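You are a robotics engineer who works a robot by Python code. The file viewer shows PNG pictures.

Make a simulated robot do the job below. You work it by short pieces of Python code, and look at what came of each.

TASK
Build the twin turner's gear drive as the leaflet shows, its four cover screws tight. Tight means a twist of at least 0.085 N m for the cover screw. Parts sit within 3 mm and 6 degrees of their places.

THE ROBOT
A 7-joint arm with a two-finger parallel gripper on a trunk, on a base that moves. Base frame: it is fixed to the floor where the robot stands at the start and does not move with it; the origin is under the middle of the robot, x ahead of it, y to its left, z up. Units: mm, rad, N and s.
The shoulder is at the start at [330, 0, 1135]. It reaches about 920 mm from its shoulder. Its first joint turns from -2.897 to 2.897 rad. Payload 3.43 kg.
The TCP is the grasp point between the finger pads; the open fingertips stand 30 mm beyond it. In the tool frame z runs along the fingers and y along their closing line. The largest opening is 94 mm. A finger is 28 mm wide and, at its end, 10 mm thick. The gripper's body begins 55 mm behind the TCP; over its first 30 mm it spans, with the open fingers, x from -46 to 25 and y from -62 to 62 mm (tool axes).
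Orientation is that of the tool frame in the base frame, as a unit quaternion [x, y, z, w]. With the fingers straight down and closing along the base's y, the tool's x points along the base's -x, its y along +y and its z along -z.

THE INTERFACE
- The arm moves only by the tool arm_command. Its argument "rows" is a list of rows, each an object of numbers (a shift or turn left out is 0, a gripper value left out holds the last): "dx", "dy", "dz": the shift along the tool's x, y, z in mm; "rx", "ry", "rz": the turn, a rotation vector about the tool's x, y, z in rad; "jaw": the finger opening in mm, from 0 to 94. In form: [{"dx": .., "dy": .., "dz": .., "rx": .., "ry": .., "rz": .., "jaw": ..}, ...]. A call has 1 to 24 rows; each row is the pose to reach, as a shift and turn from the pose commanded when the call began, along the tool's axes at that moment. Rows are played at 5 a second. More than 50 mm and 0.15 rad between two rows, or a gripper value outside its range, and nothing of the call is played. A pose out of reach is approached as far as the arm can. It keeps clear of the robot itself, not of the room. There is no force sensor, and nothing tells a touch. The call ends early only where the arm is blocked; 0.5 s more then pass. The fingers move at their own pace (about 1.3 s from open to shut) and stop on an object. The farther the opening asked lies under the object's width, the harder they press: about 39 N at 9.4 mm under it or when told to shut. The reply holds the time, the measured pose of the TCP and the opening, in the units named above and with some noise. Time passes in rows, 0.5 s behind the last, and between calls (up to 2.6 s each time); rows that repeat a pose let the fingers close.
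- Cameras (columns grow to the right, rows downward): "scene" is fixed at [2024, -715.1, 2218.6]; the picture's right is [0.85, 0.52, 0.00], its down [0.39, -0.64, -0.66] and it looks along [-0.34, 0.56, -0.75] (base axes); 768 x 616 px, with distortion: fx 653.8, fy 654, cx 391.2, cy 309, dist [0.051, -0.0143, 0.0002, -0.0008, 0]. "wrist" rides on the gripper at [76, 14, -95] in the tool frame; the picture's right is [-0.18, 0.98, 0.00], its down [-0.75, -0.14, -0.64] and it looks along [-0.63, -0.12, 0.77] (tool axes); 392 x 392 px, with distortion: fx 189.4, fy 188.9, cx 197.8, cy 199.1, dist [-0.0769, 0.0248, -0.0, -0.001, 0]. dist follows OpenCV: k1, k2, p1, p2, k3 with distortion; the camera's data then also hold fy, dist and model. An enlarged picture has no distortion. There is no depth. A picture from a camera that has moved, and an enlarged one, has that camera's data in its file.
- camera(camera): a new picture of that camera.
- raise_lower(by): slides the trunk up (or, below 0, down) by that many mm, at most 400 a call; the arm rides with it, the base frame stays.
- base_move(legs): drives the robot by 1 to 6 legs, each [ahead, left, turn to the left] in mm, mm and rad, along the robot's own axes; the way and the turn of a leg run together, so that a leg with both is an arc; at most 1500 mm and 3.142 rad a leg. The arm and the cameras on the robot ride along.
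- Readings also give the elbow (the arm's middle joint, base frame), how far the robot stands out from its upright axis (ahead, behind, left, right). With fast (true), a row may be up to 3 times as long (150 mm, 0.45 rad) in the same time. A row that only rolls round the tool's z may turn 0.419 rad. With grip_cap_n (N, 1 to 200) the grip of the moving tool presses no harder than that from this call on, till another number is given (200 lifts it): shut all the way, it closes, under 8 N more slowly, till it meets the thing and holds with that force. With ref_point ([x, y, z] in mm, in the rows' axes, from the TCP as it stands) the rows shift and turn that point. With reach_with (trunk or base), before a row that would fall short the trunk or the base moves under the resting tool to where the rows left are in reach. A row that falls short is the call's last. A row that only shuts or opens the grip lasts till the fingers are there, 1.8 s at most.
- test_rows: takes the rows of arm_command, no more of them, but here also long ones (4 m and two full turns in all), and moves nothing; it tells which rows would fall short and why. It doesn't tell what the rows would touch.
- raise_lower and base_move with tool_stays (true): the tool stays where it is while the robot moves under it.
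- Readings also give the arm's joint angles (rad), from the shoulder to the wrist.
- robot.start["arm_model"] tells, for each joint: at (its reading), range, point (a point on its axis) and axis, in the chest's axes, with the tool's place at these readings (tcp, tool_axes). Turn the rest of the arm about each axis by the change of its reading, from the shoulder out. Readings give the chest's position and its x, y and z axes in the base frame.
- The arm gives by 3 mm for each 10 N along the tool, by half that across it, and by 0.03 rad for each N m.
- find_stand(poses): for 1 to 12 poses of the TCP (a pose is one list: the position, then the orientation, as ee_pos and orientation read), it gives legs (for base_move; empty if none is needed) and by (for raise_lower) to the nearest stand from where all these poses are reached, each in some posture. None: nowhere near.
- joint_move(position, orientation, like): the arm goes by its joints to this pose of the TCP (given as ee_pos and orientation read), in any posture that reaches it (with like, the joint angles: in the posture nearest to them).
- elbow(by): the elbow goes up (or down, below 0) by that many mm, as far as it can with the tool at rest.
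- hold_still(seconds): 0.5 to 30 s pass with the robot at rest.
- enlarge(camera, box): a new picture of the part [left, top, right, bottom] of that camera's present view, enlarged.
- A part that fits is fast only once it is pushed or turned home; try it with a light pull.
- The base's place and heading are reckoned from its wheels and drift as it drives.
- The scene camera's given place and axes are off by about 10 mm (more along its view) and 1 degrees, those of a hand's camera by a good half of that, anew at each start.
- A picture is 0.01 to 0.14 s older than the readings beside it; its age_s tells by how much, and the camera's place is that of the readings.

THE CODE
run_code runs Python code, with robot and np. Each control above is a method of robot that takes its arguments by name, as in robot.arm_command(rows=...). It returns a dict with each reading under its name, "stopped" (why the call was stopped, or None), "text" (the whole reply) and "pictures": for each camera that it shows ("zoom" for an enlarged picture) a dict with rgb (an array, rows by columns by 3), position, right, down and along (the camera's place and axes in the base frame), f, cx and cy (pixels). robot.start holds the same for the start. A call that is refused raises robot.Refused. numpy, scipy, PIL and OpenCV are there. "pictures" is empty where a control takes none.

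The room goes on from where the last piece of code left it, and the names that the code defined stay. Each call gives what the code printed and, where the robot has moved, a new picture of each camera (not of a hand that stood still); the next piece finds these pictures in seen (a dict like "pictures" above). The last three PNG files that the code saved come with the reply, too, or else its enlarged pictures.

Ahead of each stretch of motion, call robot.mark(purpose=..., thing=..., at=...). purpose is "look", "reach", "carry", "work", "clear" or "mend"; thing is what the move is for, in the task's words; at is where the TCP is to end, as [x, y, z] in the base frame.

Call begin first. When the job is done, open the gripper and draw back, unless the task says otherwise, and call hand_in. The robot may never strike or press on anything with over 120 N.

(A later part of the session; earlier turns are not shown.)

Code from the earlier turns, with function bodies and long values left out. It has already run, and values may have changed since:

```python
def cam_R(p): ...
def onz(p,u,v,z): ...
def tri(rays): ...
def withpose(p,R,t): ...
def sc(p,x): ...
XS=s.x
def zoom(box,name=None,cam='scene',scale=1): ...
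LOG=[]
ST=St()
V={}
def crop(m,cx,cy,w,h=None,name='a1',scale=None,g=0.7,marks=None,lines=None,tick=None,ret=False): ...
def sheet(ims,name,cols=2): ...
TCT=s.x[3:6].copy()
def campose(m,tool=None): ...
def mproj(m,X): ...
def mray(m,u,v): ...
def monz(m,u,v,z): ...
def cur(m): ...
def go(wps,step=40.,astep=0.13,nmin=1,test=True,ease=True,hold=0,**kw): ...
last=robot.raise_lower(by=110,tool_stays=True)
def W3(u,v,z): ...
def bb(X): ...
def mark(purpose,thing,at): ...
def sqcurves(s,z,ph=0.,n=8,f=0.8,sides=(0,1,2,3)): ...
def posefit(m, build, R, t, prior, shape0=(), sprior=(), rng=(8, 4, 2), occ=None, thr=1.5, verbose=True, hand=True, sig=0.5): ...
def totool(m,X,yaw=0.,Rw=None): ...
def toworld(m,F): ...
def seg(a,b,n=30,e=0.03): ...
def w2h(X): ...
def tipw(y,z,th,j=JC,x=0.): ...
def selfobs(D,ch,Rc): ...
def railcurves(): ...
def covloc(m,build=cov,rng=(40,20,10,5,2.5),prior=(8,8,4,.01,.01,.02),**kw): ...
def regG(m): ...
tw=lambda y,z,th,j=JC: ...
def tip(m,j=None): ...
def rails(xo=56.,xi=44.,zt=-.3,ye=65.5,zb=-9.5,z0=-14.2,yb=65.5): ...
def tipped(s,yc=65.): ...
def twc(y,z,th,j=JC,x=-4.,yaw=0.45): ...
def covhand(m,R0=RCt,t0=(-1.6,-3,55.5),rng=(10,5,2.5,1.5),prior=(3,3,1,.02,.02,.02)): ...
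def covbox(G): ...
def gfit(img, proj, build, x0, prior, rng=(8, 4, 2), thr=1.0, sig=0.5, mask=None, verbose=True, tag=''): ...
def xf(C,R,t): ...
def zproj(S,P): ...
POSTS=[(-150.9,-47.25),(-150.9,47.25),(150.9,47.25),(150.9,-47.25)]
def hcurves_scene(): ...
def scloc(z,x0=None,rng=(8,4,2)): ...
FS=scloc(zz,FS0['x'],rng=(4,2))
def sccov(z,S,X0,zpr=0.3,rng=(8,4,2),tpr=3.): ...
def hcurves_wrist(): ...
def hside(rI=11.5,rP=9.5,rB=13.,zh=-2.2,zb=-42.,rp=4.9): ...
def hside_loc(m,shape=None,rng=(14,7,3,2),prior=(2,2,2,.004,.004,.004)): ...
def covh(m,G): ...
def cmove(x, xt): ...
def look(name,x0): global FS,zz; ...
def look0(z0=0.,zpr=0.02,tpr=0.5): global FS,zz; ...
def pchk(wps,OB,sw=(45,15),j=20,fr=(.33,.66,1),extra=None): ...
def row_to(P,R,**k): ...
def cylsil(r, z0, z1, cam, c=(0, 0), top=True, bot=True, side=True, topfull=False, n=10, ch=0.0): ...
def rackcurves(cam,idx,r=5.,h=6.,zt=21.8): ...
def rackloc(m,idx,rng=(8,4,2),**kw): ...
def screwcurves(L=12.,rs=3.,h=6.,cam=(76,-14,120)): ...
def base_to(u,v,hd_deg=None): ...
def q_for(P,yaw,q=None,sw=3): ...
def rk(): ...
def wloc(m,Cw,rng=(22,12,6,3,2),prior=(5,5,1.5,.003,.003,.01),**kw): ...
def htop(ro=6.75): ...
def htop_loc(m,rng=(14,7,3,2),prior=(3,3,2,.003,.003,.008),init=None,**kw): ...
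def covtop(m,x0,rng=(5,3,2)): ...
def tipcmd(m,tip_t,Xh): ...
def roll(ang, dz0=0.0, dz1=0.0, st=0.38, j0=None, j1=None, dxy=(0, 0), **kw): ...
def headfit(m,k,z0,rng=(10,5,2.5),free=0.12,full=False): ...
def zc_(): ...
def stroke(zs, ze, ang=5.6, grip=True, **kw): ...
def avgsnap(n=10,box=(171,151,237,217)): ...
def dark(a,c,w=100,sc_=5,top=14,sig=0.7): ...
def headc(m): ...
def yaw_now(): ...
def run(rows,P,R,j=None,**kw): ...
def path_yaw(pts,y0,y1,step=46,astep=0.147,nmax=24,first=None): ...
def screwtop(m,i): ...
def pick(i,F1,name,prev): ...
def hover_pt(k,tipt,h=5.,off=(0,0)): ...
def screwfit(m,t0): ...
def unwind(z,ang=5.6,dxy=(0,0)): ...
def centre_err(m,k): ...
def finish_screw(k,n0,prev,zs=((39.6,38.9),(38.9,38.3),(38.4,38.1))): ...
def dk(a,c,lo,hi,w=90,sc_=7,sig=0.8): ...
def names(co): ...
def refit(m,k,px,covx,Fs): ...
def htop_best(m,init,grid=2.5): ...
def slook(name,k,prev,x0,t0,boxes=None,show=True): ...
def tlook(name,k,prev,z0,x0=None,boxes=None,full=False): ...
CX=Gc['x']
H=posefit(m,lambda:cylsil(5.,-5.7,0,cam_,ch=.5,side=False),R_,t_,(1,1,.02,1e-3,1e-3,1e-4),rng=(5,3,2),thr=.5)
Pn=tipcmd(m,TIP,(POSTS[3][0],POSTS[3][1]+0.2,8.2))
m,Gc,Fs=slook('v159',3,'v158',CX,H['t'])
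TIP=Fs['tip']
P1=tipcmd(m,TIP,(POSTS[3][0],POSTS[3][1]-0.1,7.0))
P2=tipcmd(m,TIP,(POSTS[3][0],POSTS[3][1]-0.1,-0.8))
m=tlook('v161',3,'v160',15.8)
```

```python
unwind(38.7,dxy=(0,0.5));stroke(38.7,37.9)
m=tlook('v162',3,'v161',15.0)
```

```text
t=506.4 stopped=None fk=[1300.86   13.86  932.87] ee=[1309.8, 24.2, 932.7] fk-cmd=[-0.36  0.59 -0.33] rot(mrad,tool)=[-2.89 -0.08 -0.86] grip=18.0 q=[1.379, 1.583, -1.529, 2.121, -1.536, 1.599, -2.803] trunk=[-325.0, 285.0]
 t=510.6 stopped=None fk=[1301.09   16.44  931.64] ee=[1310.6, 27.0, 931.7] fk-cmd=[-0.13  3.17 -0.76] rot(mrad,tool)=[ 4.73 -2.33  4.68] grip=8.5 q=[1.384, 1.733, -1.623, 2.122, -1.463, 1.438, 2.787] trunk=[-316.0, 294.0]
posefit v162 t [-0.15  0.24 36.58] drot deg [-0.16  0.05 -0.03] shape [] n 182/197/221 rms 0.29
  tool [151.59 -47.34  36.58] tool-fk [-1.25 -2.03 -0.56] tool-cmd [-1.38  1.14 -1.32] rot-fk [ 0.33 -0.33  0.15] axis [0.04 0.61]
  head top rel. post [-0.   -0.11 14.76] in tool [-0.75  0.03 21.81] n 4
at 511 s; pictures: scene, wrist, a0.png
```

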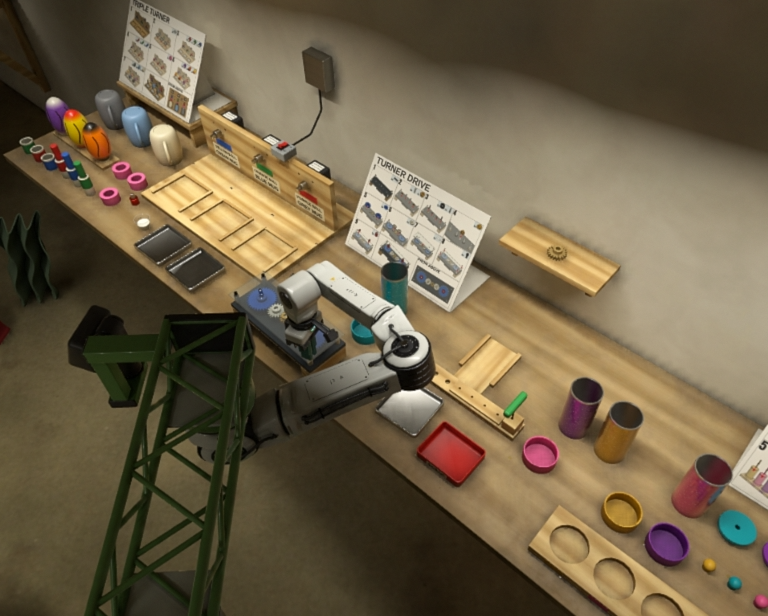

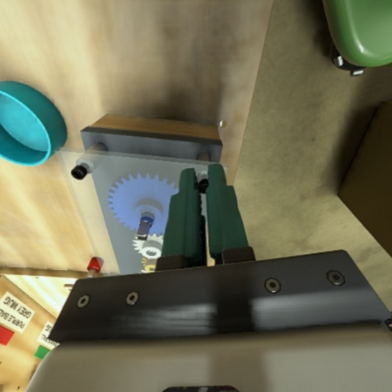

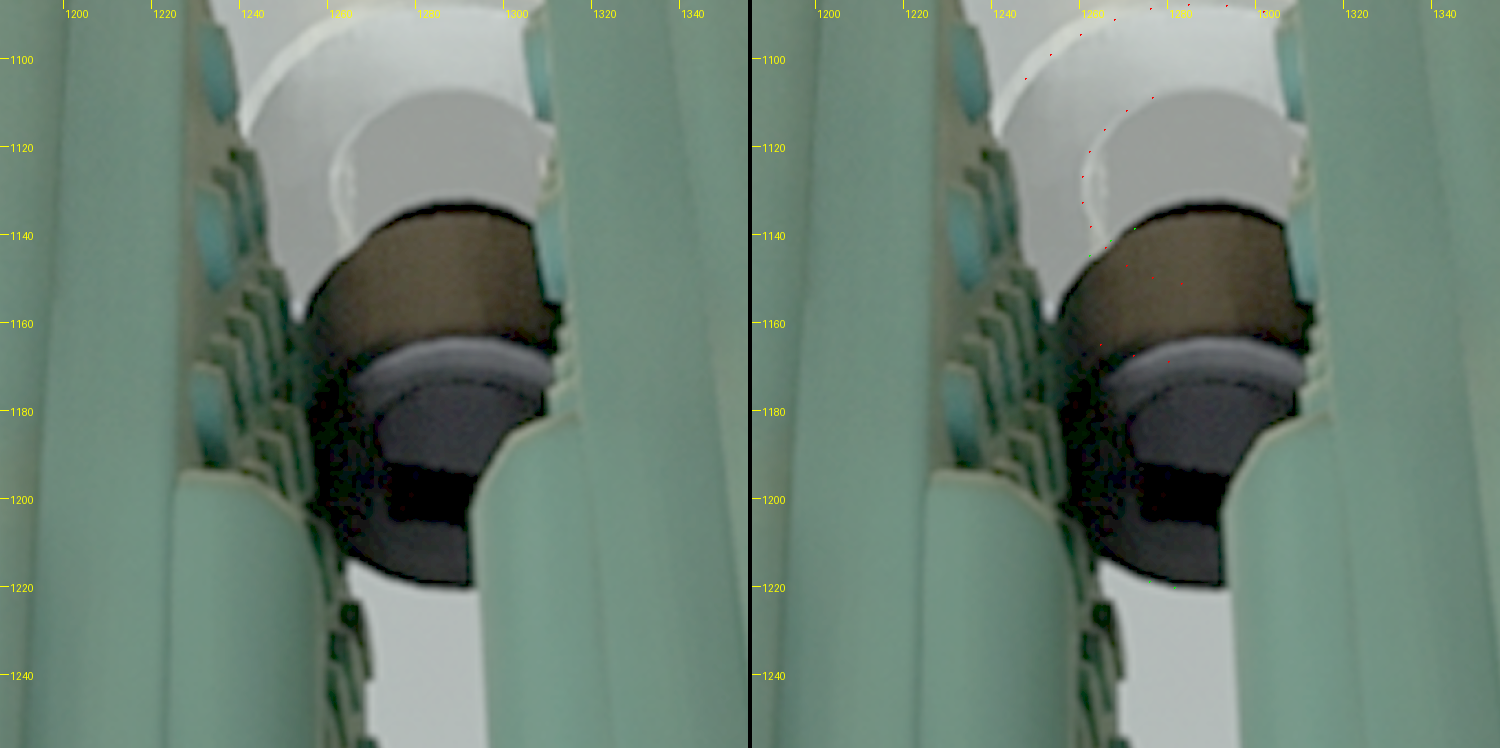

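```python
for i_,(za_,zb_) in enumerate(((39.4,38.7),(38.9,38.3),(38.4,38.1))):
    unwind(za_,dxy=(-0.3,0) if i_==0 else (0,0));stroke(za_,zb_)
ma=tlook('v163',3,'v162',12.4);ma['avg']=avgsnap(6)
```

```text
t=514.9 stopped=None fk=[1299.78   14.9   933.61] ee=[1310.9, 24.2, 933.7] fk-cmd=[-1.15  1.57 -0.29] rot(mrad,tool)=[-2.6  -0.5  -0.15] grip=18.4 q=[1.379, 1.609, -1.513, 2.117, -1.506, 1.599, -2.805] trunk=[-316.0, 294.0]
 t=519.1 stopped=None fk=[1301.28   15.49  932.1 ] ee=[1310.8, 25.7, 933.3] fk-cmd=[ 0.35  2.16 -1.1 ] rot(mrad,tool)=[4.13 4.28 3.5 ] grip=8.6 q=[1.375, 1.888, -1.703, 2.121, -1.367, 1.3, 2.756] trunk=[-305.0, 305.0]
 t=523.3 stopped=None fk=[1299.67   12.77  932.74] ee=[1310.5, 25.2, 933.7] fk-cmd=[-1.26 -0.56 -0.66] rot(mrad,tool)=[ 2.93 -0.02 -2.88] grip=18.2 q=[1.377, 1.588, -1.527, 2.124, -1.536, 1.6, -2.8] trunk=[-305.0, 305.0]
 t=527.6 stopped=None fk=[1300.19   15.33  931.71] ee=[1310.5, 26.3, 930.4] fk-cmd=[-0.74  2.   -1.09] rot(mrad,tool)=[7.03 4.95 6.9 ] grip=8.7 q=[1.375, 1.737, -1.648, 2.122, -1.477, 1.421, 2.796] trunk=[-315.0, 295.0]
 t=531.5 stopped=None fk=[1300.31   13.75  931.72] ee=[1309.8, 25.3, 932.3] fk-cmd=[-0.62  0.42 -1.18] rot(mrad,tool)=[-0.52 -1.86 -2.33] grip=17.7 q=[1.377, 1.611, -1.552, 2.119, -1.527, 1.564, -2.805] trunk=[-320.0, 290.0]
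 t=535.6 stopped=None fk=[1301.48   14.61  931.38] ee=[1310.6, 26.1, 930.5] fk-cmd=[ 0.55  1.28 -1.22] rot(mrad,tool)=[ 4.06  0.24 -1.61] grip=8.4 q=[1.375, 1.717, -1.656, 2.122, -1.494, 1.421, 2.789] trunk=[-320.0, 290.0]
posefit v163 t [ 0.02  0.32 36.26] drot deg [0.01 0.02 0.02] shape [] n 182/199/220 rms 0.34
  tool [151.04 -47.43  36.26] tool-fk [-2.19 -0.17 -0.62] tool-cmd [-1.64  1.11 -1.84] rot-fk [ 0.32 -0.34  0.12] axis [0.21 0.61]
  head top rel. post [-0.   -0.19 12.17] in tool [-0.3   0.19 24.09] n 7
at 536 s; pictures: scene, wrist, a0.png
```

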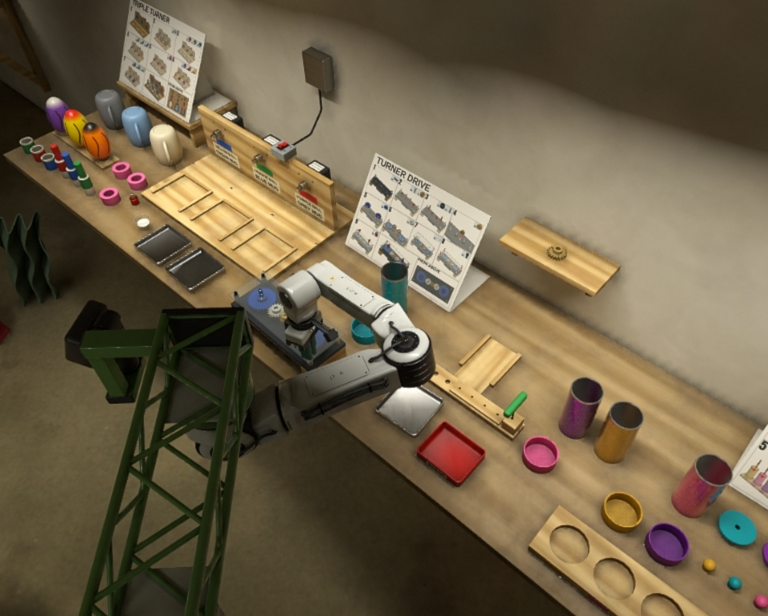

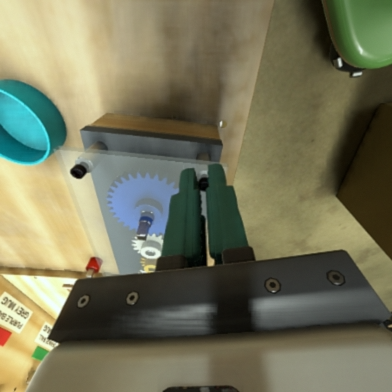

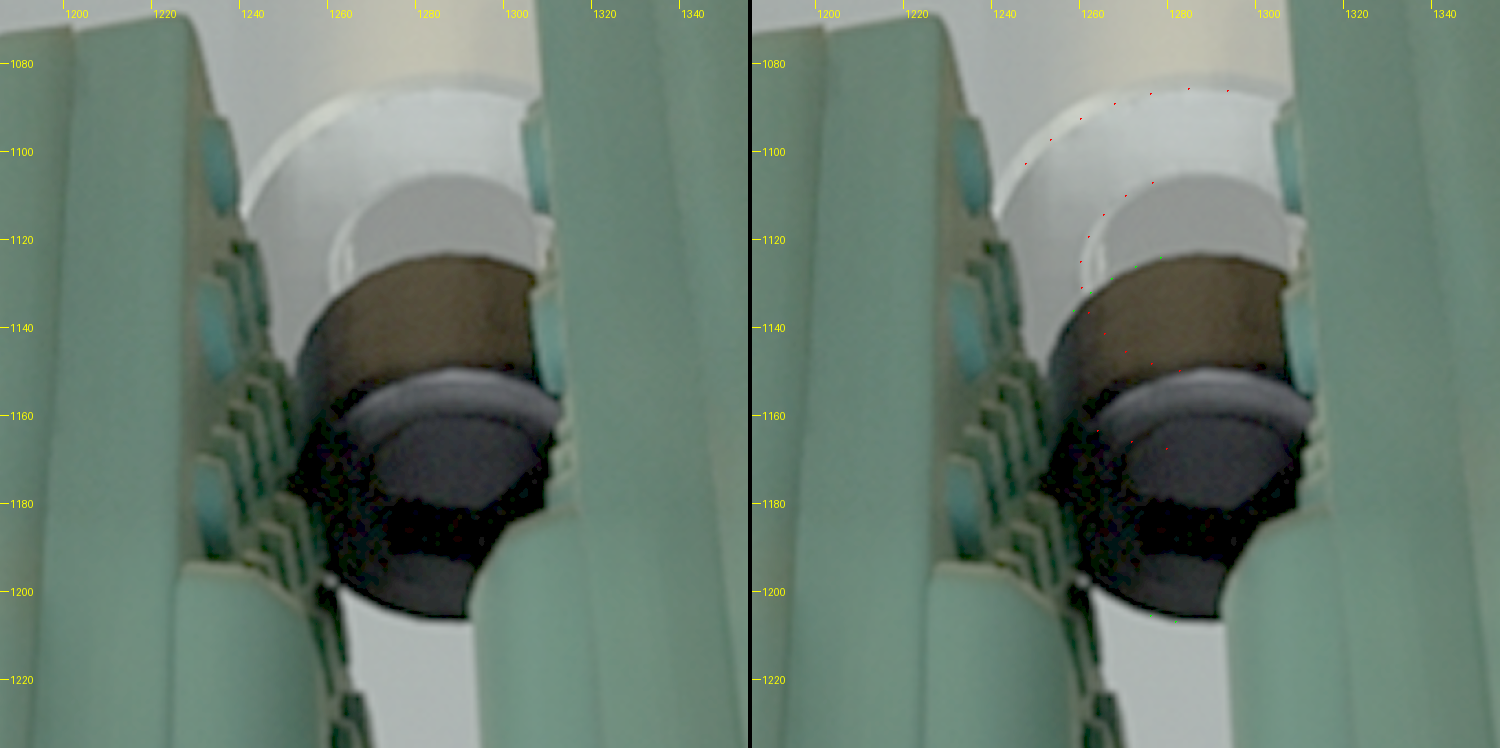

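```python
unwind(38.7);stroke(38.7,38.5,5.08)
mb=tlook('v164',3,'v163',12.);mb['avg']=avgsnap(6)
stroke(38.5,38.5,0.52,grip=False)
mc=tlook('v165',3,'v163',12.);mc['avg']=avgsnap(6)
sheet([dark(m_['avg'],headc(m_),top=30) for m_ in (ma,mb,mc)],'a1',3)
```

```text
t=539.8 stopped=None fk=[1299.44   14.37  933.31] ee=[1310.8, 25.7, 932.2] fk-cmd=[-1.49  1.04  0.11] rot(mrad,tool)=[-2.14  0.37  0.26] grip=18.3 q=[1.377, 1.595, -1.58, 2.122, -1.553, 1.55, -2.8] trunk=[-327.0, 283.0]
 t=543.9 stopped=None fk=[1299.11   13.47  931.5 ] ee=[1308.5, 24.8, 930.9] fk-cmd=[-1.82  0.15 -1.5 ] rot(mrad,tool)=[ 5.37 -2.69  1.52] grip=8.7 q=[1.374, 1.693, -1.653, 2.124, -1.511, 1.431, 2.278] trunk=[-327.0, 283.0]
posefit v164 t [-0.55 -0.45 37.96] drot deg [ 0.25 -0.16 -0.18] shape [] n 303/344/397 rms 0.36
  tool [149.82 -49.08  37.95] tool-fk [-1.36 -0.4   0.95] tool-cmd [-3.17 -0.25 -0.55] rot-fk [ 0.12 -0.13  0.3 ] axis [-0.23  0.24]
  head top rel. post [ 0.14 -0.26 12.49] in tool [ 1.97 -0.02 25.46] n 9
 t=544.8 stopped=None fk=[1299.89   13.95  931.42] ee=[1308.8, 25.8, 931.1] fk-cmd=[-1.04  0.62 -1.58] rot(mrad,tool)=[ 7.96 -1.45  2.51] grip=8.3 q=[1.372, 1.714, -1.667, 2.126, -1.506, 1.41, 2.8] trunk=[-331.0, 279.0]
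posefit v165 t [-0.56 -1.59 36.72] drot deg [ 0.03 -0.07  0.05] shape [] n 190/205/224 rms 0.34
  tool [150.13 -47.79  36.7 ] tool-fk [-1.57  0.32 -0.22] tool-cmd [-2.61  0.94 -1.8 ] rot-fk [ 0.31 -0.26  0.07] axis [-0.02  0.76]
  head top rel. post [-0.01 -0.17 11.65] in tool [ 0.75  0.2  25.05] n 7
at 545 s; pictures: scene, wrist, a0.png, a1.png
```

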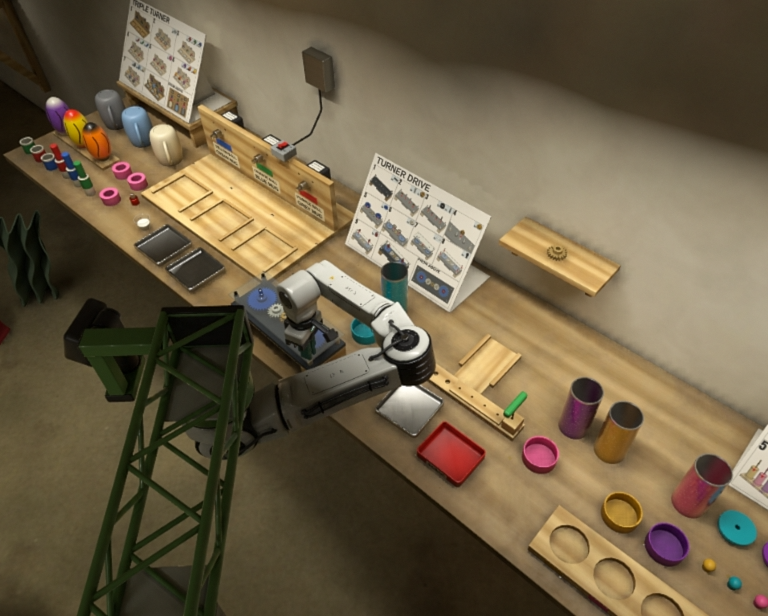

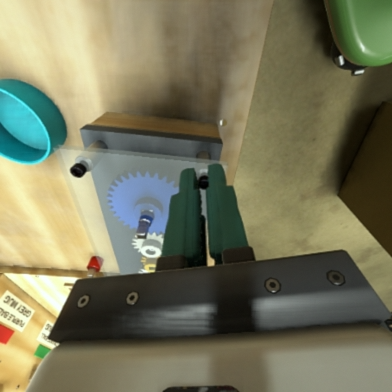

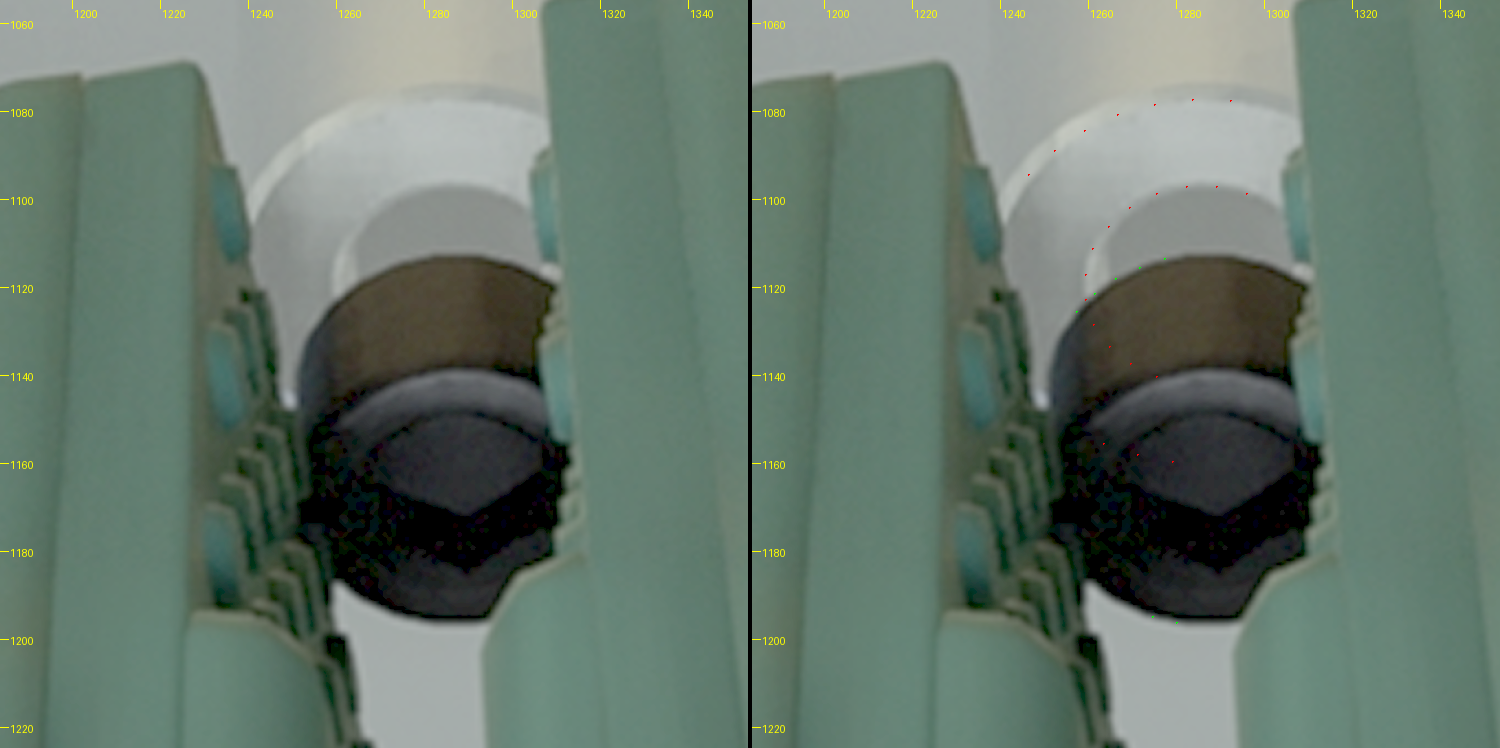

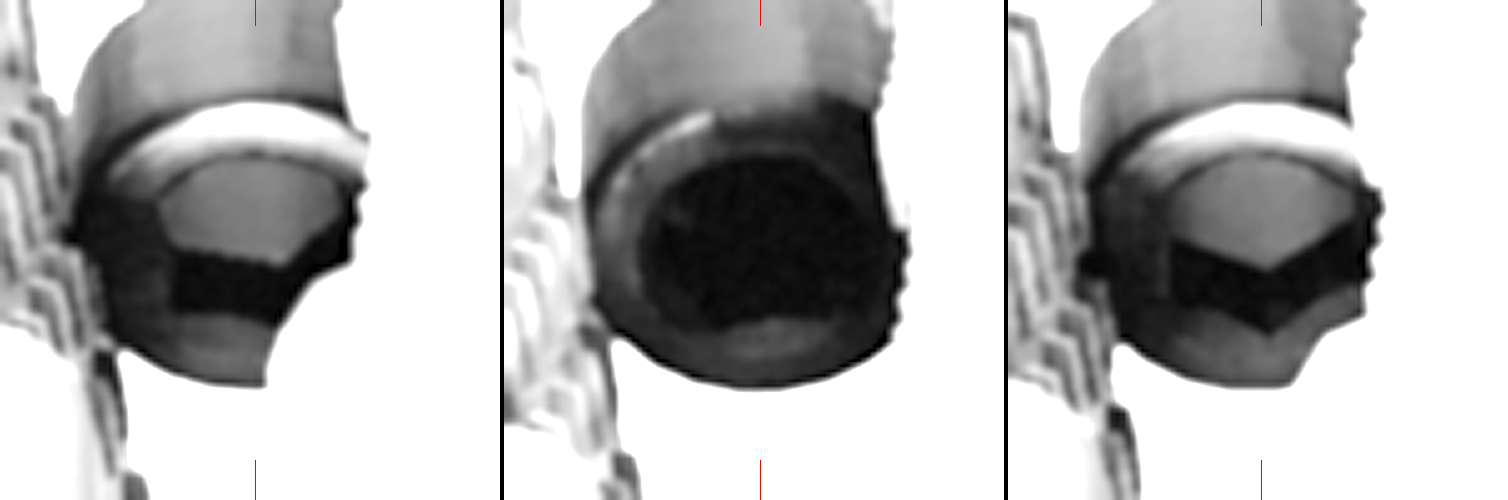

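```python
C1=W3(-135,165,822)
ims=[]
for n_ in ['v146','v148','v149','v153','v140','v136']:
    m_=V[n_];uv=mproj(m_,C1[None])[0];print(n_,uv.round(0));ims.append(crop(m_,*uv,260,ret=True,scale=2.4,g=0.8))
sheet(ims,'a0',3)
seen_=set()
for L in LOG:
    if L['stand'] not in seen_ and 'chest position' in L['r']:
        seen_.add(L['stand']);c0=np.array(L['r']['chest position']);ax=np.array(L['r']['chest axes'])[0]
        print(L['stand'],round(L['r']['time']) if 'time' in L['r'] else '',bb(c0),round(np.degrees(np.arctan2(ax[1],ax[0]))+9.6,1))
print(last['text'])
```

```text
v146 [ 947. 1182.]
v148 [ 937. 1223.]
v149 [723. 962.]
v153 [718. 969.]
v140 [ 81. 701.]
v136 [ 568. 1258.]
1 11 [ 283.7 -264.1 1134.9] 22.4
2 123 [-866.7  -78.7 1210.4] 104.5
4 130 [-762.3  -27.3 1332.1] 104.4
6 152 [ 448.5  -37.3 1238.9] 104.5
7 265 [ 587.5 -481.1 1223.2] 131.0
8 270 [ 587.4 -481.1  997.1] 131.0
10 310 [ 295.  -365.2 1145. ] 131.2
time: 544.8
ee_pos: [1308.8, 25.8, 931.1]
orientation: [0.999, 0.032, -0.001, -0.005]
grip_width: 8.3
joint angles: [1.372, 1.714, -1.667, 2.126, -1.506, 1.41, 2.8]
elbow: [1632.7, -38.1, 1188.7]
joints allow a turn about the tool's z of: [0.175, -5.76]
trunk travel left (down, up): [-331.0, 279.0]
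robot x, y, heading: [1557.9, -599.5, 2.121]
stands out: [754.0, 450.0, 321.0, 430.0]
chest position: [1386.6, -318.1, 1135.9]
chest axes: [[-0.5241, 0.8517, -0.0003], [-0.8517, -0.5241, 0.0], [-0.0001, 0.0003, 1.0]]
at 545 s; pictures: a0.png
```

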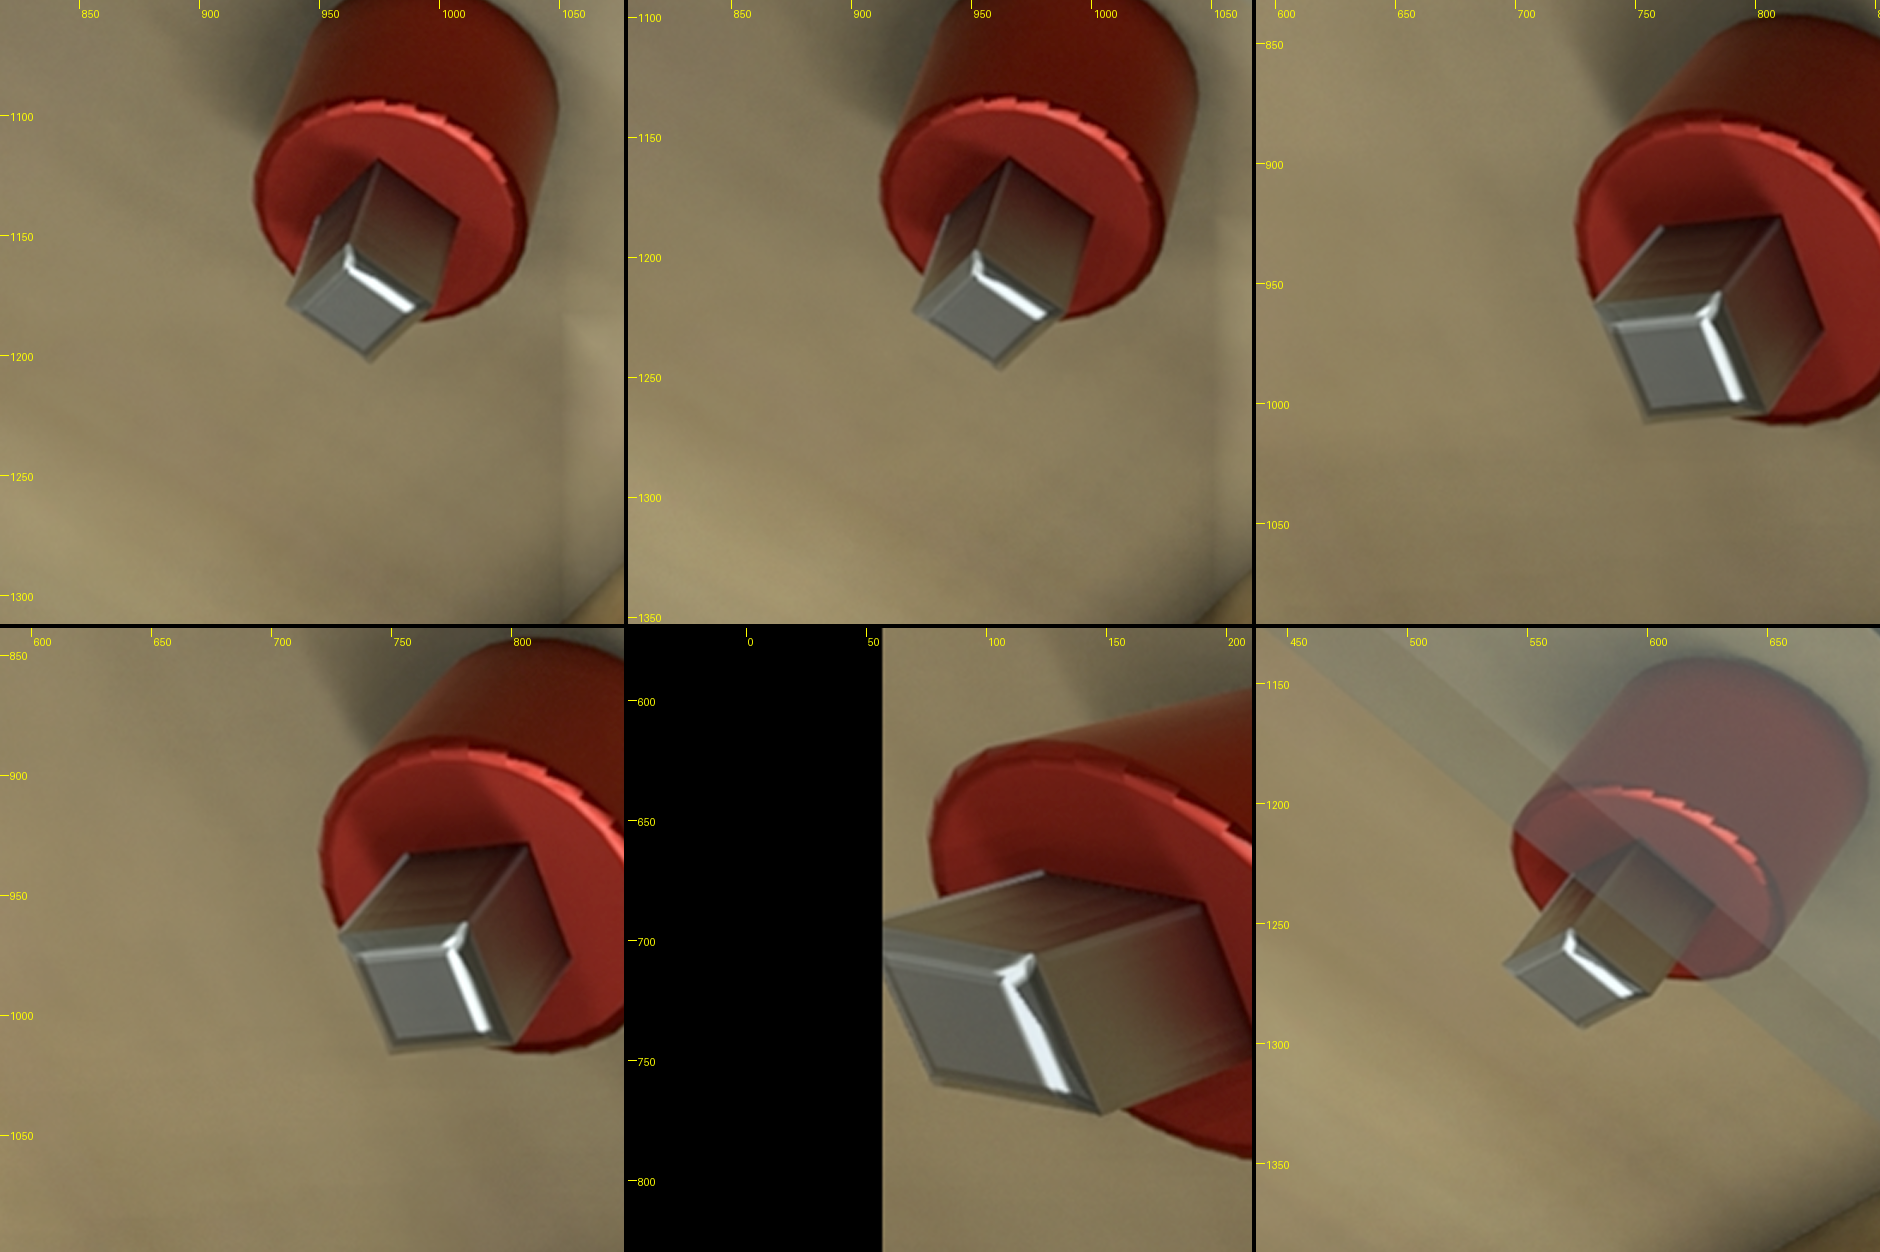

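```python
obs={'base_near':[('v146',975,1118),('v149',811,922),('v140',191,685),('v136',597,1216)],'top_near':[('v146',963,1156),('v149',785,954),('v140',119,706),('v136',568,1252)],
'base_r':[('v146',1008,1143),('v149',828,969),('v136',628,1244)],'base_l':[('v146',949,1142),('v149',761,926),('v140',124,671)],'top_far':[('v146',971,1203),('v149',753,1008),('v140',77,759),('v136',573,1294)]}
T3={}
for n_,L in obs.items():
    X,e=tri([mray(V[a_],u_,v_) for a_,u_,v_ in L]);T3[n_]=X;print(n_,X.round(2),bb(X),np.round(e,2))
d1=T3['base_r']-T3['base_near'];d2=T3['base_l']-T3['base_near'];print(np.linalg.norm(d1),np.linalg.norm(d2),np.degrees(np.arctan2(d1[1],d1[0])),np.degrees(np.arctan2(d2[1],d2[0])))
cc=(T3['base_r']+T3['base_l'])/2;print(cc,bb(cc))
```

```text
base_near [1052.81  253.77  825.83] [-129.2  142.2  825.8] [0.38 0.28 0.13 0.3 ]
top_near [1052.74  254.55  839.59] [-129.4  143.   839.6] [0.56 0.26 0.21 0.16]
base_r [1043.4   256.09  826.09] [-138.9  142.9  826.1] [0.34 0.45 0.43]
base_l [1055.32  263.73  825.03] [-128.4  152.4  825. ] [0.26 0.11 0.19]
top_far [1045.84  266.04  840.02] [-138.1  153.1  840. ] [0.37 0.2  0.19 0.12]
9.69738264999968 10.295267298601027 166.20027929348208 75.85191729879661
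[1049.36  259.91  825.56] [-133.6  147.7  825.6]
at 545 s; pictures: none, as the robot has not moved
```

```python
def coup(cam,r=12.,h1=25.,s=10.,h2=40.,bot=True,stubtop=True,ch=0.8):
    # coupler, origin at the middle of its bottom, seen from cam (part frame)
    C=cylsil(r,0.3,h1,cam,ch=.6,bot=bot);cam=np.array(cam)
    vis=[k for k in range(4) if np.array([np.cos(k*np.pi/2),np.sin(k*np.pi/2)])@cam[:2]>s/2]
    C+=sqcurves(s,h1,0.,7,0.8,vis)
    if stubtop: C+=sqcurves(s-2*ch*0.6,h2-0.4*ch,0.,7,0.75,[k for k in range(4) if k not in vis])
    for k in range(4):
        if (k in vis)!=((k+1)%4 in vis):
            a=k*np.pi/2+np.pi/4;q=(s/np.sqrt(2)-0.12)*np.array([np.cos(a),np.sin(a)]);C+=seg((*q,h1),(*q,h2-ch),9,.1)
    return C
def occ_stub(s=10.,h1=25.,h2=40.):
    def f(P,cam):
        t=np.linspace(0.002,1,120)[None,:,None]**2;Q=P[:,None,:]+(cam-P)[:,None,:]*t
        return ((np.abs(Q[...,:2]).max(-1)<s/2+0.6)&(Q[...,2]>h1)&(Q[...,2]<h2+.3)).any(1)&(np.linalg.norm(P[:,:2],axis=1)>s*0.75)
    return f
ims=[];C1=np.array([1049.36,259.91,800.4])
for n_ in ['v146','v147','v148','v149','v151','v153']:
    m_=V[n_];R_,t_=totool(m_,C1,np.radians(-14));cam_=R_.T@(TCT-t_)
    F=posefit(m_,lambda r,h1,s,h2:coup(cam_,r,h1,s,h2),R_,t_,(2,2,.01,1e-4,1e-4,.05),(12.3,25.,10.,40.),(1,1,1,1),rng=(8,4,2),occ=occ_stub(),thr=.8)
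    Rw,X=toworld(m_,F);print('   ',X.round(2),np.degrees(np.arctan2(Rw[1,0],Rw[0,0])).round(2))
    ims.append(crop(m_,*F['uv'].mean(0),230,ret=True,scale=2.7,g=0.8,lines=[(F['uv'],(0,255,0))]))
sheet(ims,'a0',3)
```

```text
posefit v146 t [-47.38 -79.87 148.27] drot deg [-0.    0.    0.55] shape [13.36 24.03 10.18 39.44] n 86/94/95 rms 0.40
    [1048.97  260.38  800.4 ] -13.45
posefit v147 t [-49.83 -79.87 140.58] drot deg [-0.    0.    0.33] shape [13.36 23.98 10.13 39.42] n 84/89/94 rms 0.39
    [1048.94  260.27  800.4 ] -13.67
posefit v148 t [-49.14 -79.72 134.12] drot deg [-0.    0.    0.28] shape [13.38 23.92 10.1  39.43] n 82/89/94 rms 0.37
    [1048.91  260.19  800.4 ] -13.72
posefit v149 t [ 11.33 -93.24 133.93] drot deg [-0.   0.   0.1] shape [13.45 24.11 10.36 37.35] n 79/85/94 rms 0.37
    [1049.25  260.71  800.4 ] -13.9
posefit v151 t [ 12.09 -92.95 131.76] drot deg [-0.    0.   -0.01] shape [13.45 24.07 10.35 38.47] n 83/85/94 rms 0.42
    [1049.28  260.6   800.4 ] -14.01
posefit v153 t [ 11.28 -93.19 131.  ] drot deg [-0.    0.    0.16] shape [13.47 24.04 10.36 38.46] n 81/86/94 rms 0.37
    [1049.26  260.64  800.4 ] -13.84
at 545 s; pictures: a0.png
```

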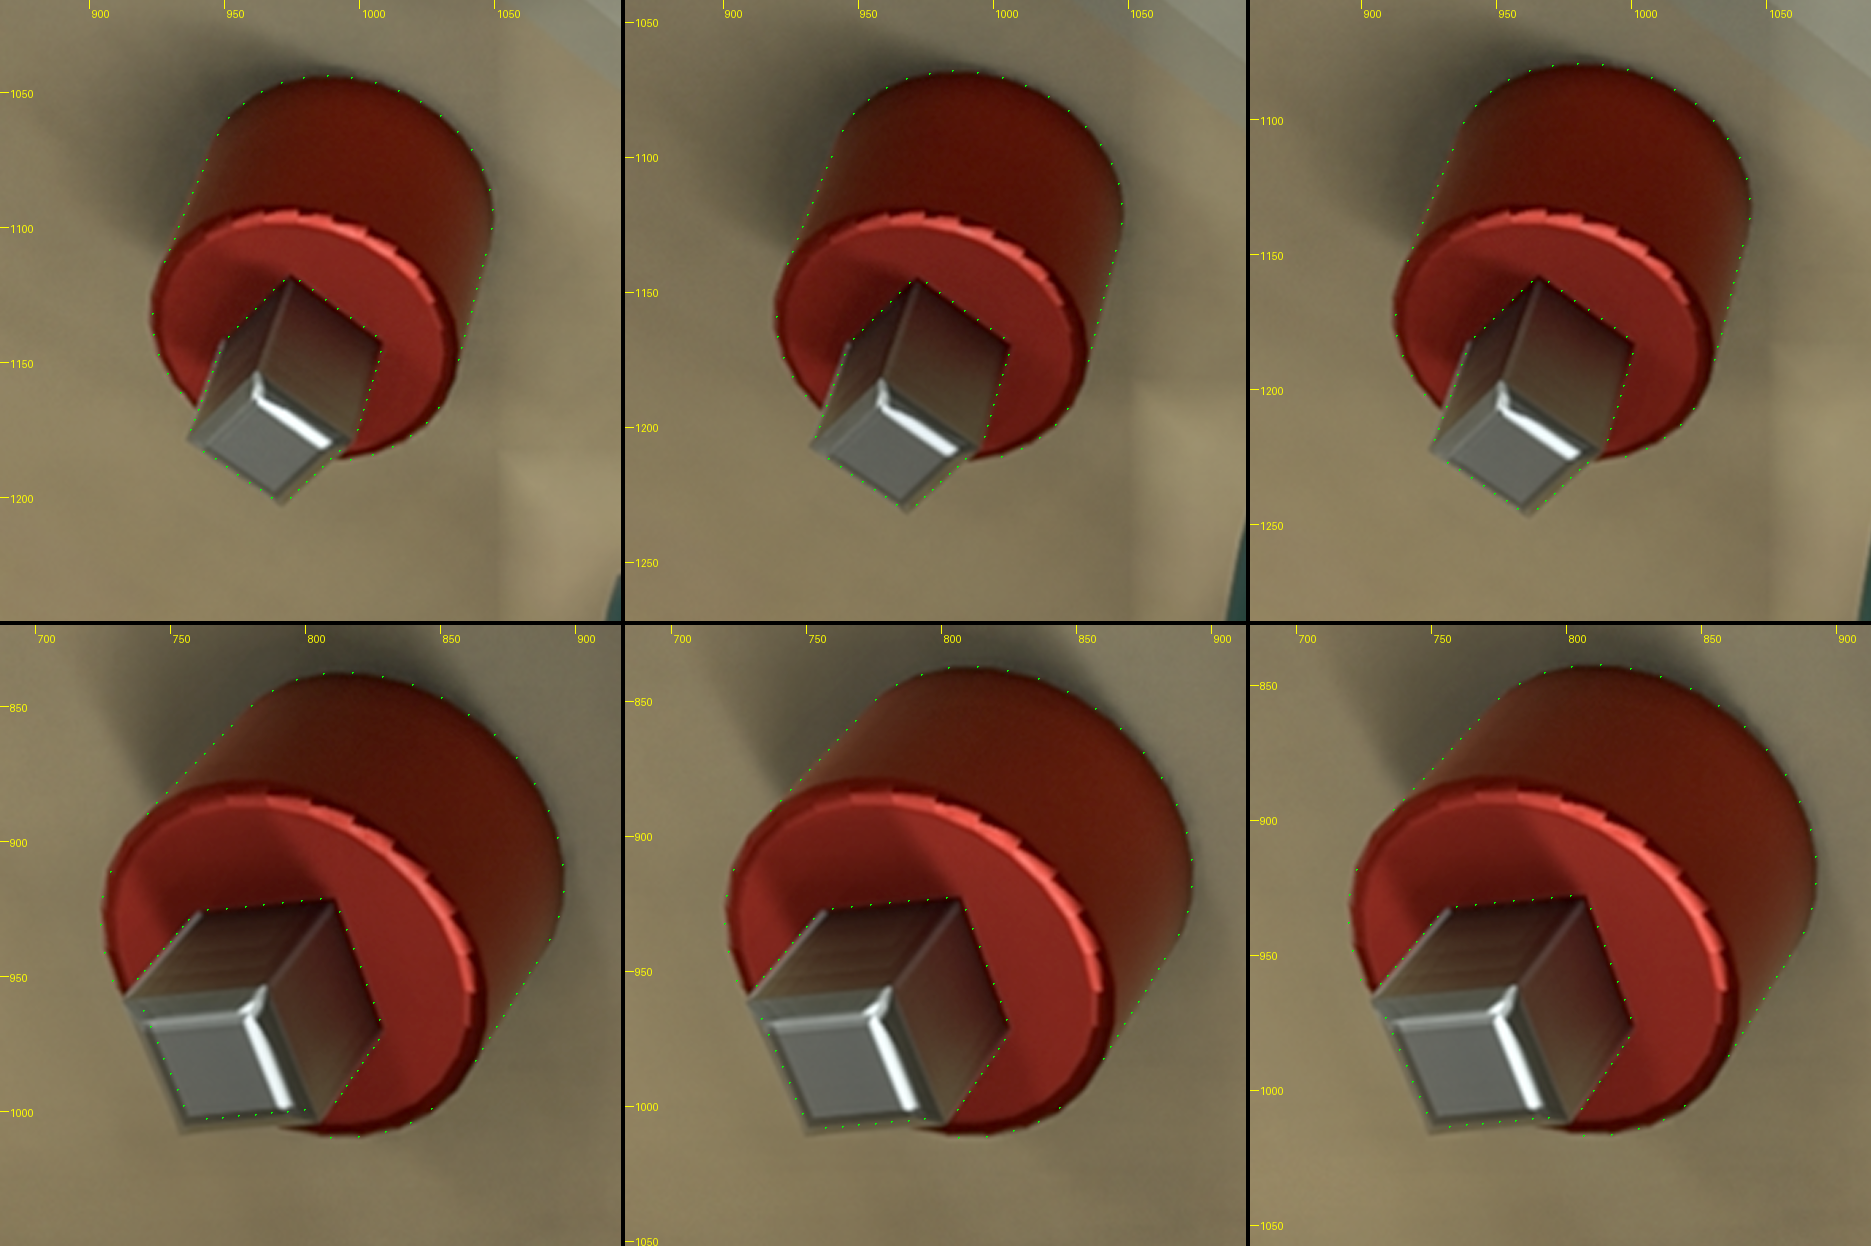

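```python
C1=np.array([1049.1,260.45,800.4]);Y1=-13.7
C2=W3(-810,50,820);ims=[]
for n_ in ['v52','v53','v54','v55','v56','v57','v58']:
    m_=V[n_];uv=mproj(m_,C2[None])[0];print(n_,uv.round(0),bb(cur(m_)[0]),'tool' in m_)
    if 60<uv[0]<2400 and 60<uv[1]<1850 and (C2-campose(m_)[1])@campose(m_)[0][:,2]>0: ims.append(crop(m_,*uv,300,ret=True,scale=2,g=0.8))
sheet(ims,'a0',3)
za=zoom((100,165,170,235),'l1')
```

```text
v52 [1389. 2673.] [ 789.7   86.1 1113.6] False
v53 [1388. 2666.] [ 790.2   85.7 1112.9] False
v54 [1683. 2809.] [ 835.7   89.6 1291.1] False
v55 [-1398.  1003.] [ 609.8   87.1 1238.9] False
v56 [1016. 1426.] [-1169.9   293.2  1239.7] False
v57 [470. 806.] [-816.4  425.6 1247.2] False
v58 [197. 575.] [-712.5  476.5 1247.5] False
at 545 s; pictures: a0.png, l1.png
```

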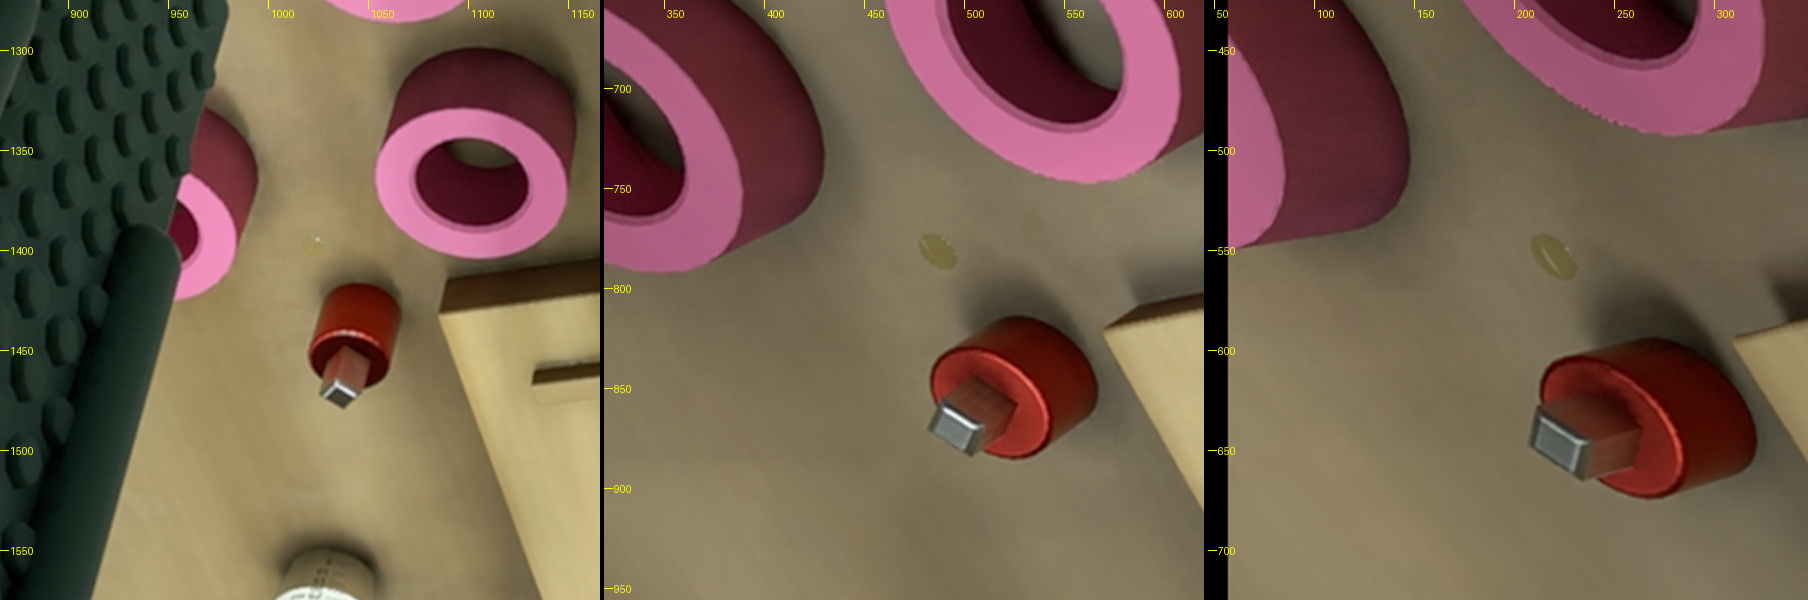

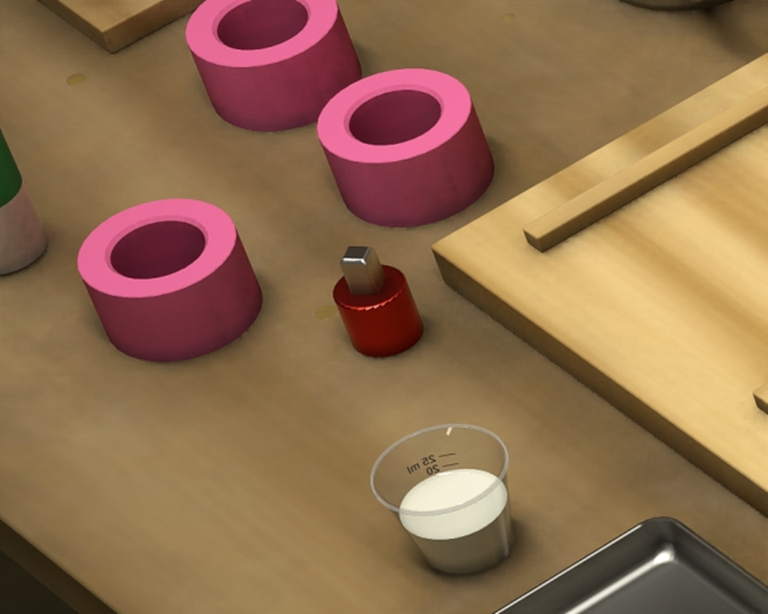

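```python
X,e=tri([mray(V['v56'],1036,1471),mray(V['v57'],496,869),mray(V['v58'],221,645)]);print('wrist',X.round(1),bb(X),np.round(e,1))
ims=[]
for n_,px in (('v57',(496,869)),('v58',(221,645)),('v56',(1036,1471))):
    m_=V[n_];X0=monz(m_,*px,840.4);X0[2]=800.4;best=None
    for yw in range(0,90,10):
        R_,t_=totool(m_,X0,np.radians(yw));cam_=R_.T@(TCT-t_)
        F=posefit(m_,lambda:coup(cam_,13.3,24,10,40),R_,t_,(3,3,8,1e-2,1e-2,.1),rng=(5,3,2),occ=occ_stub(),thr=.8,verbose=False,hand=False)
        if best is None or F['n']>best['n']: best=F
    F=best;Rw,X=toworld(m_,F);print(n_,X.round(1),bb(X),np.degrees(np.arctan2(Rw[1,0],Rw[0,0])).round(1),F['n'])
    ims.append(crop(m_,*F['uv'].mean(0),160,ret=True,scale=4,g=0.8,lines=[(F['uv'],(0,255,0))]))
sheet(ims,'a0',3)
Sz=withpose(sc(za,XS),cam_R(FS['S']),FS['S']['position'])
for nm,(u_,v_,z_) in dict(top=(358,253,840.4),ring1=(158,248,838),ring2=(395,115,838),cup=(440,470,845),board=(433,249,818)).items():
    print(nm,bb(onz(Sz,u_,v_,z_)),bb(onz(sc(za,XS),u_,v_,z_)))
```

```text
wrist [390.8 281.5 840.6] [-786.6   59.1  840.6] [1.4 0.4 1.3]
v57 [391.5 280.2 801.3] [-785.6   58.   801.3] 30.0 91
v58 [391.2 279.6 802.1] [-785.9   57.3  802.1] 32.1 89
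v56 [394.7 278.9 796.1] [-782.3   57.3  796.1] 24.1 92
top [-801.4   51.9  840.4] [-809.    47.7  840.4]
ring1 [-864.3    5.   838. ] [-871.9    0.4  838. ]
ring2 [-865.2  110.6  838. ] [-873.7  106.4  838. ]
cup [-668.    -1.4  845. ] [-674.2   -5.5  845. ]
board [-810.5   83.6  818. ] [-818.5   79.5  818. ]
at 545 s; pictures: a0.png
```

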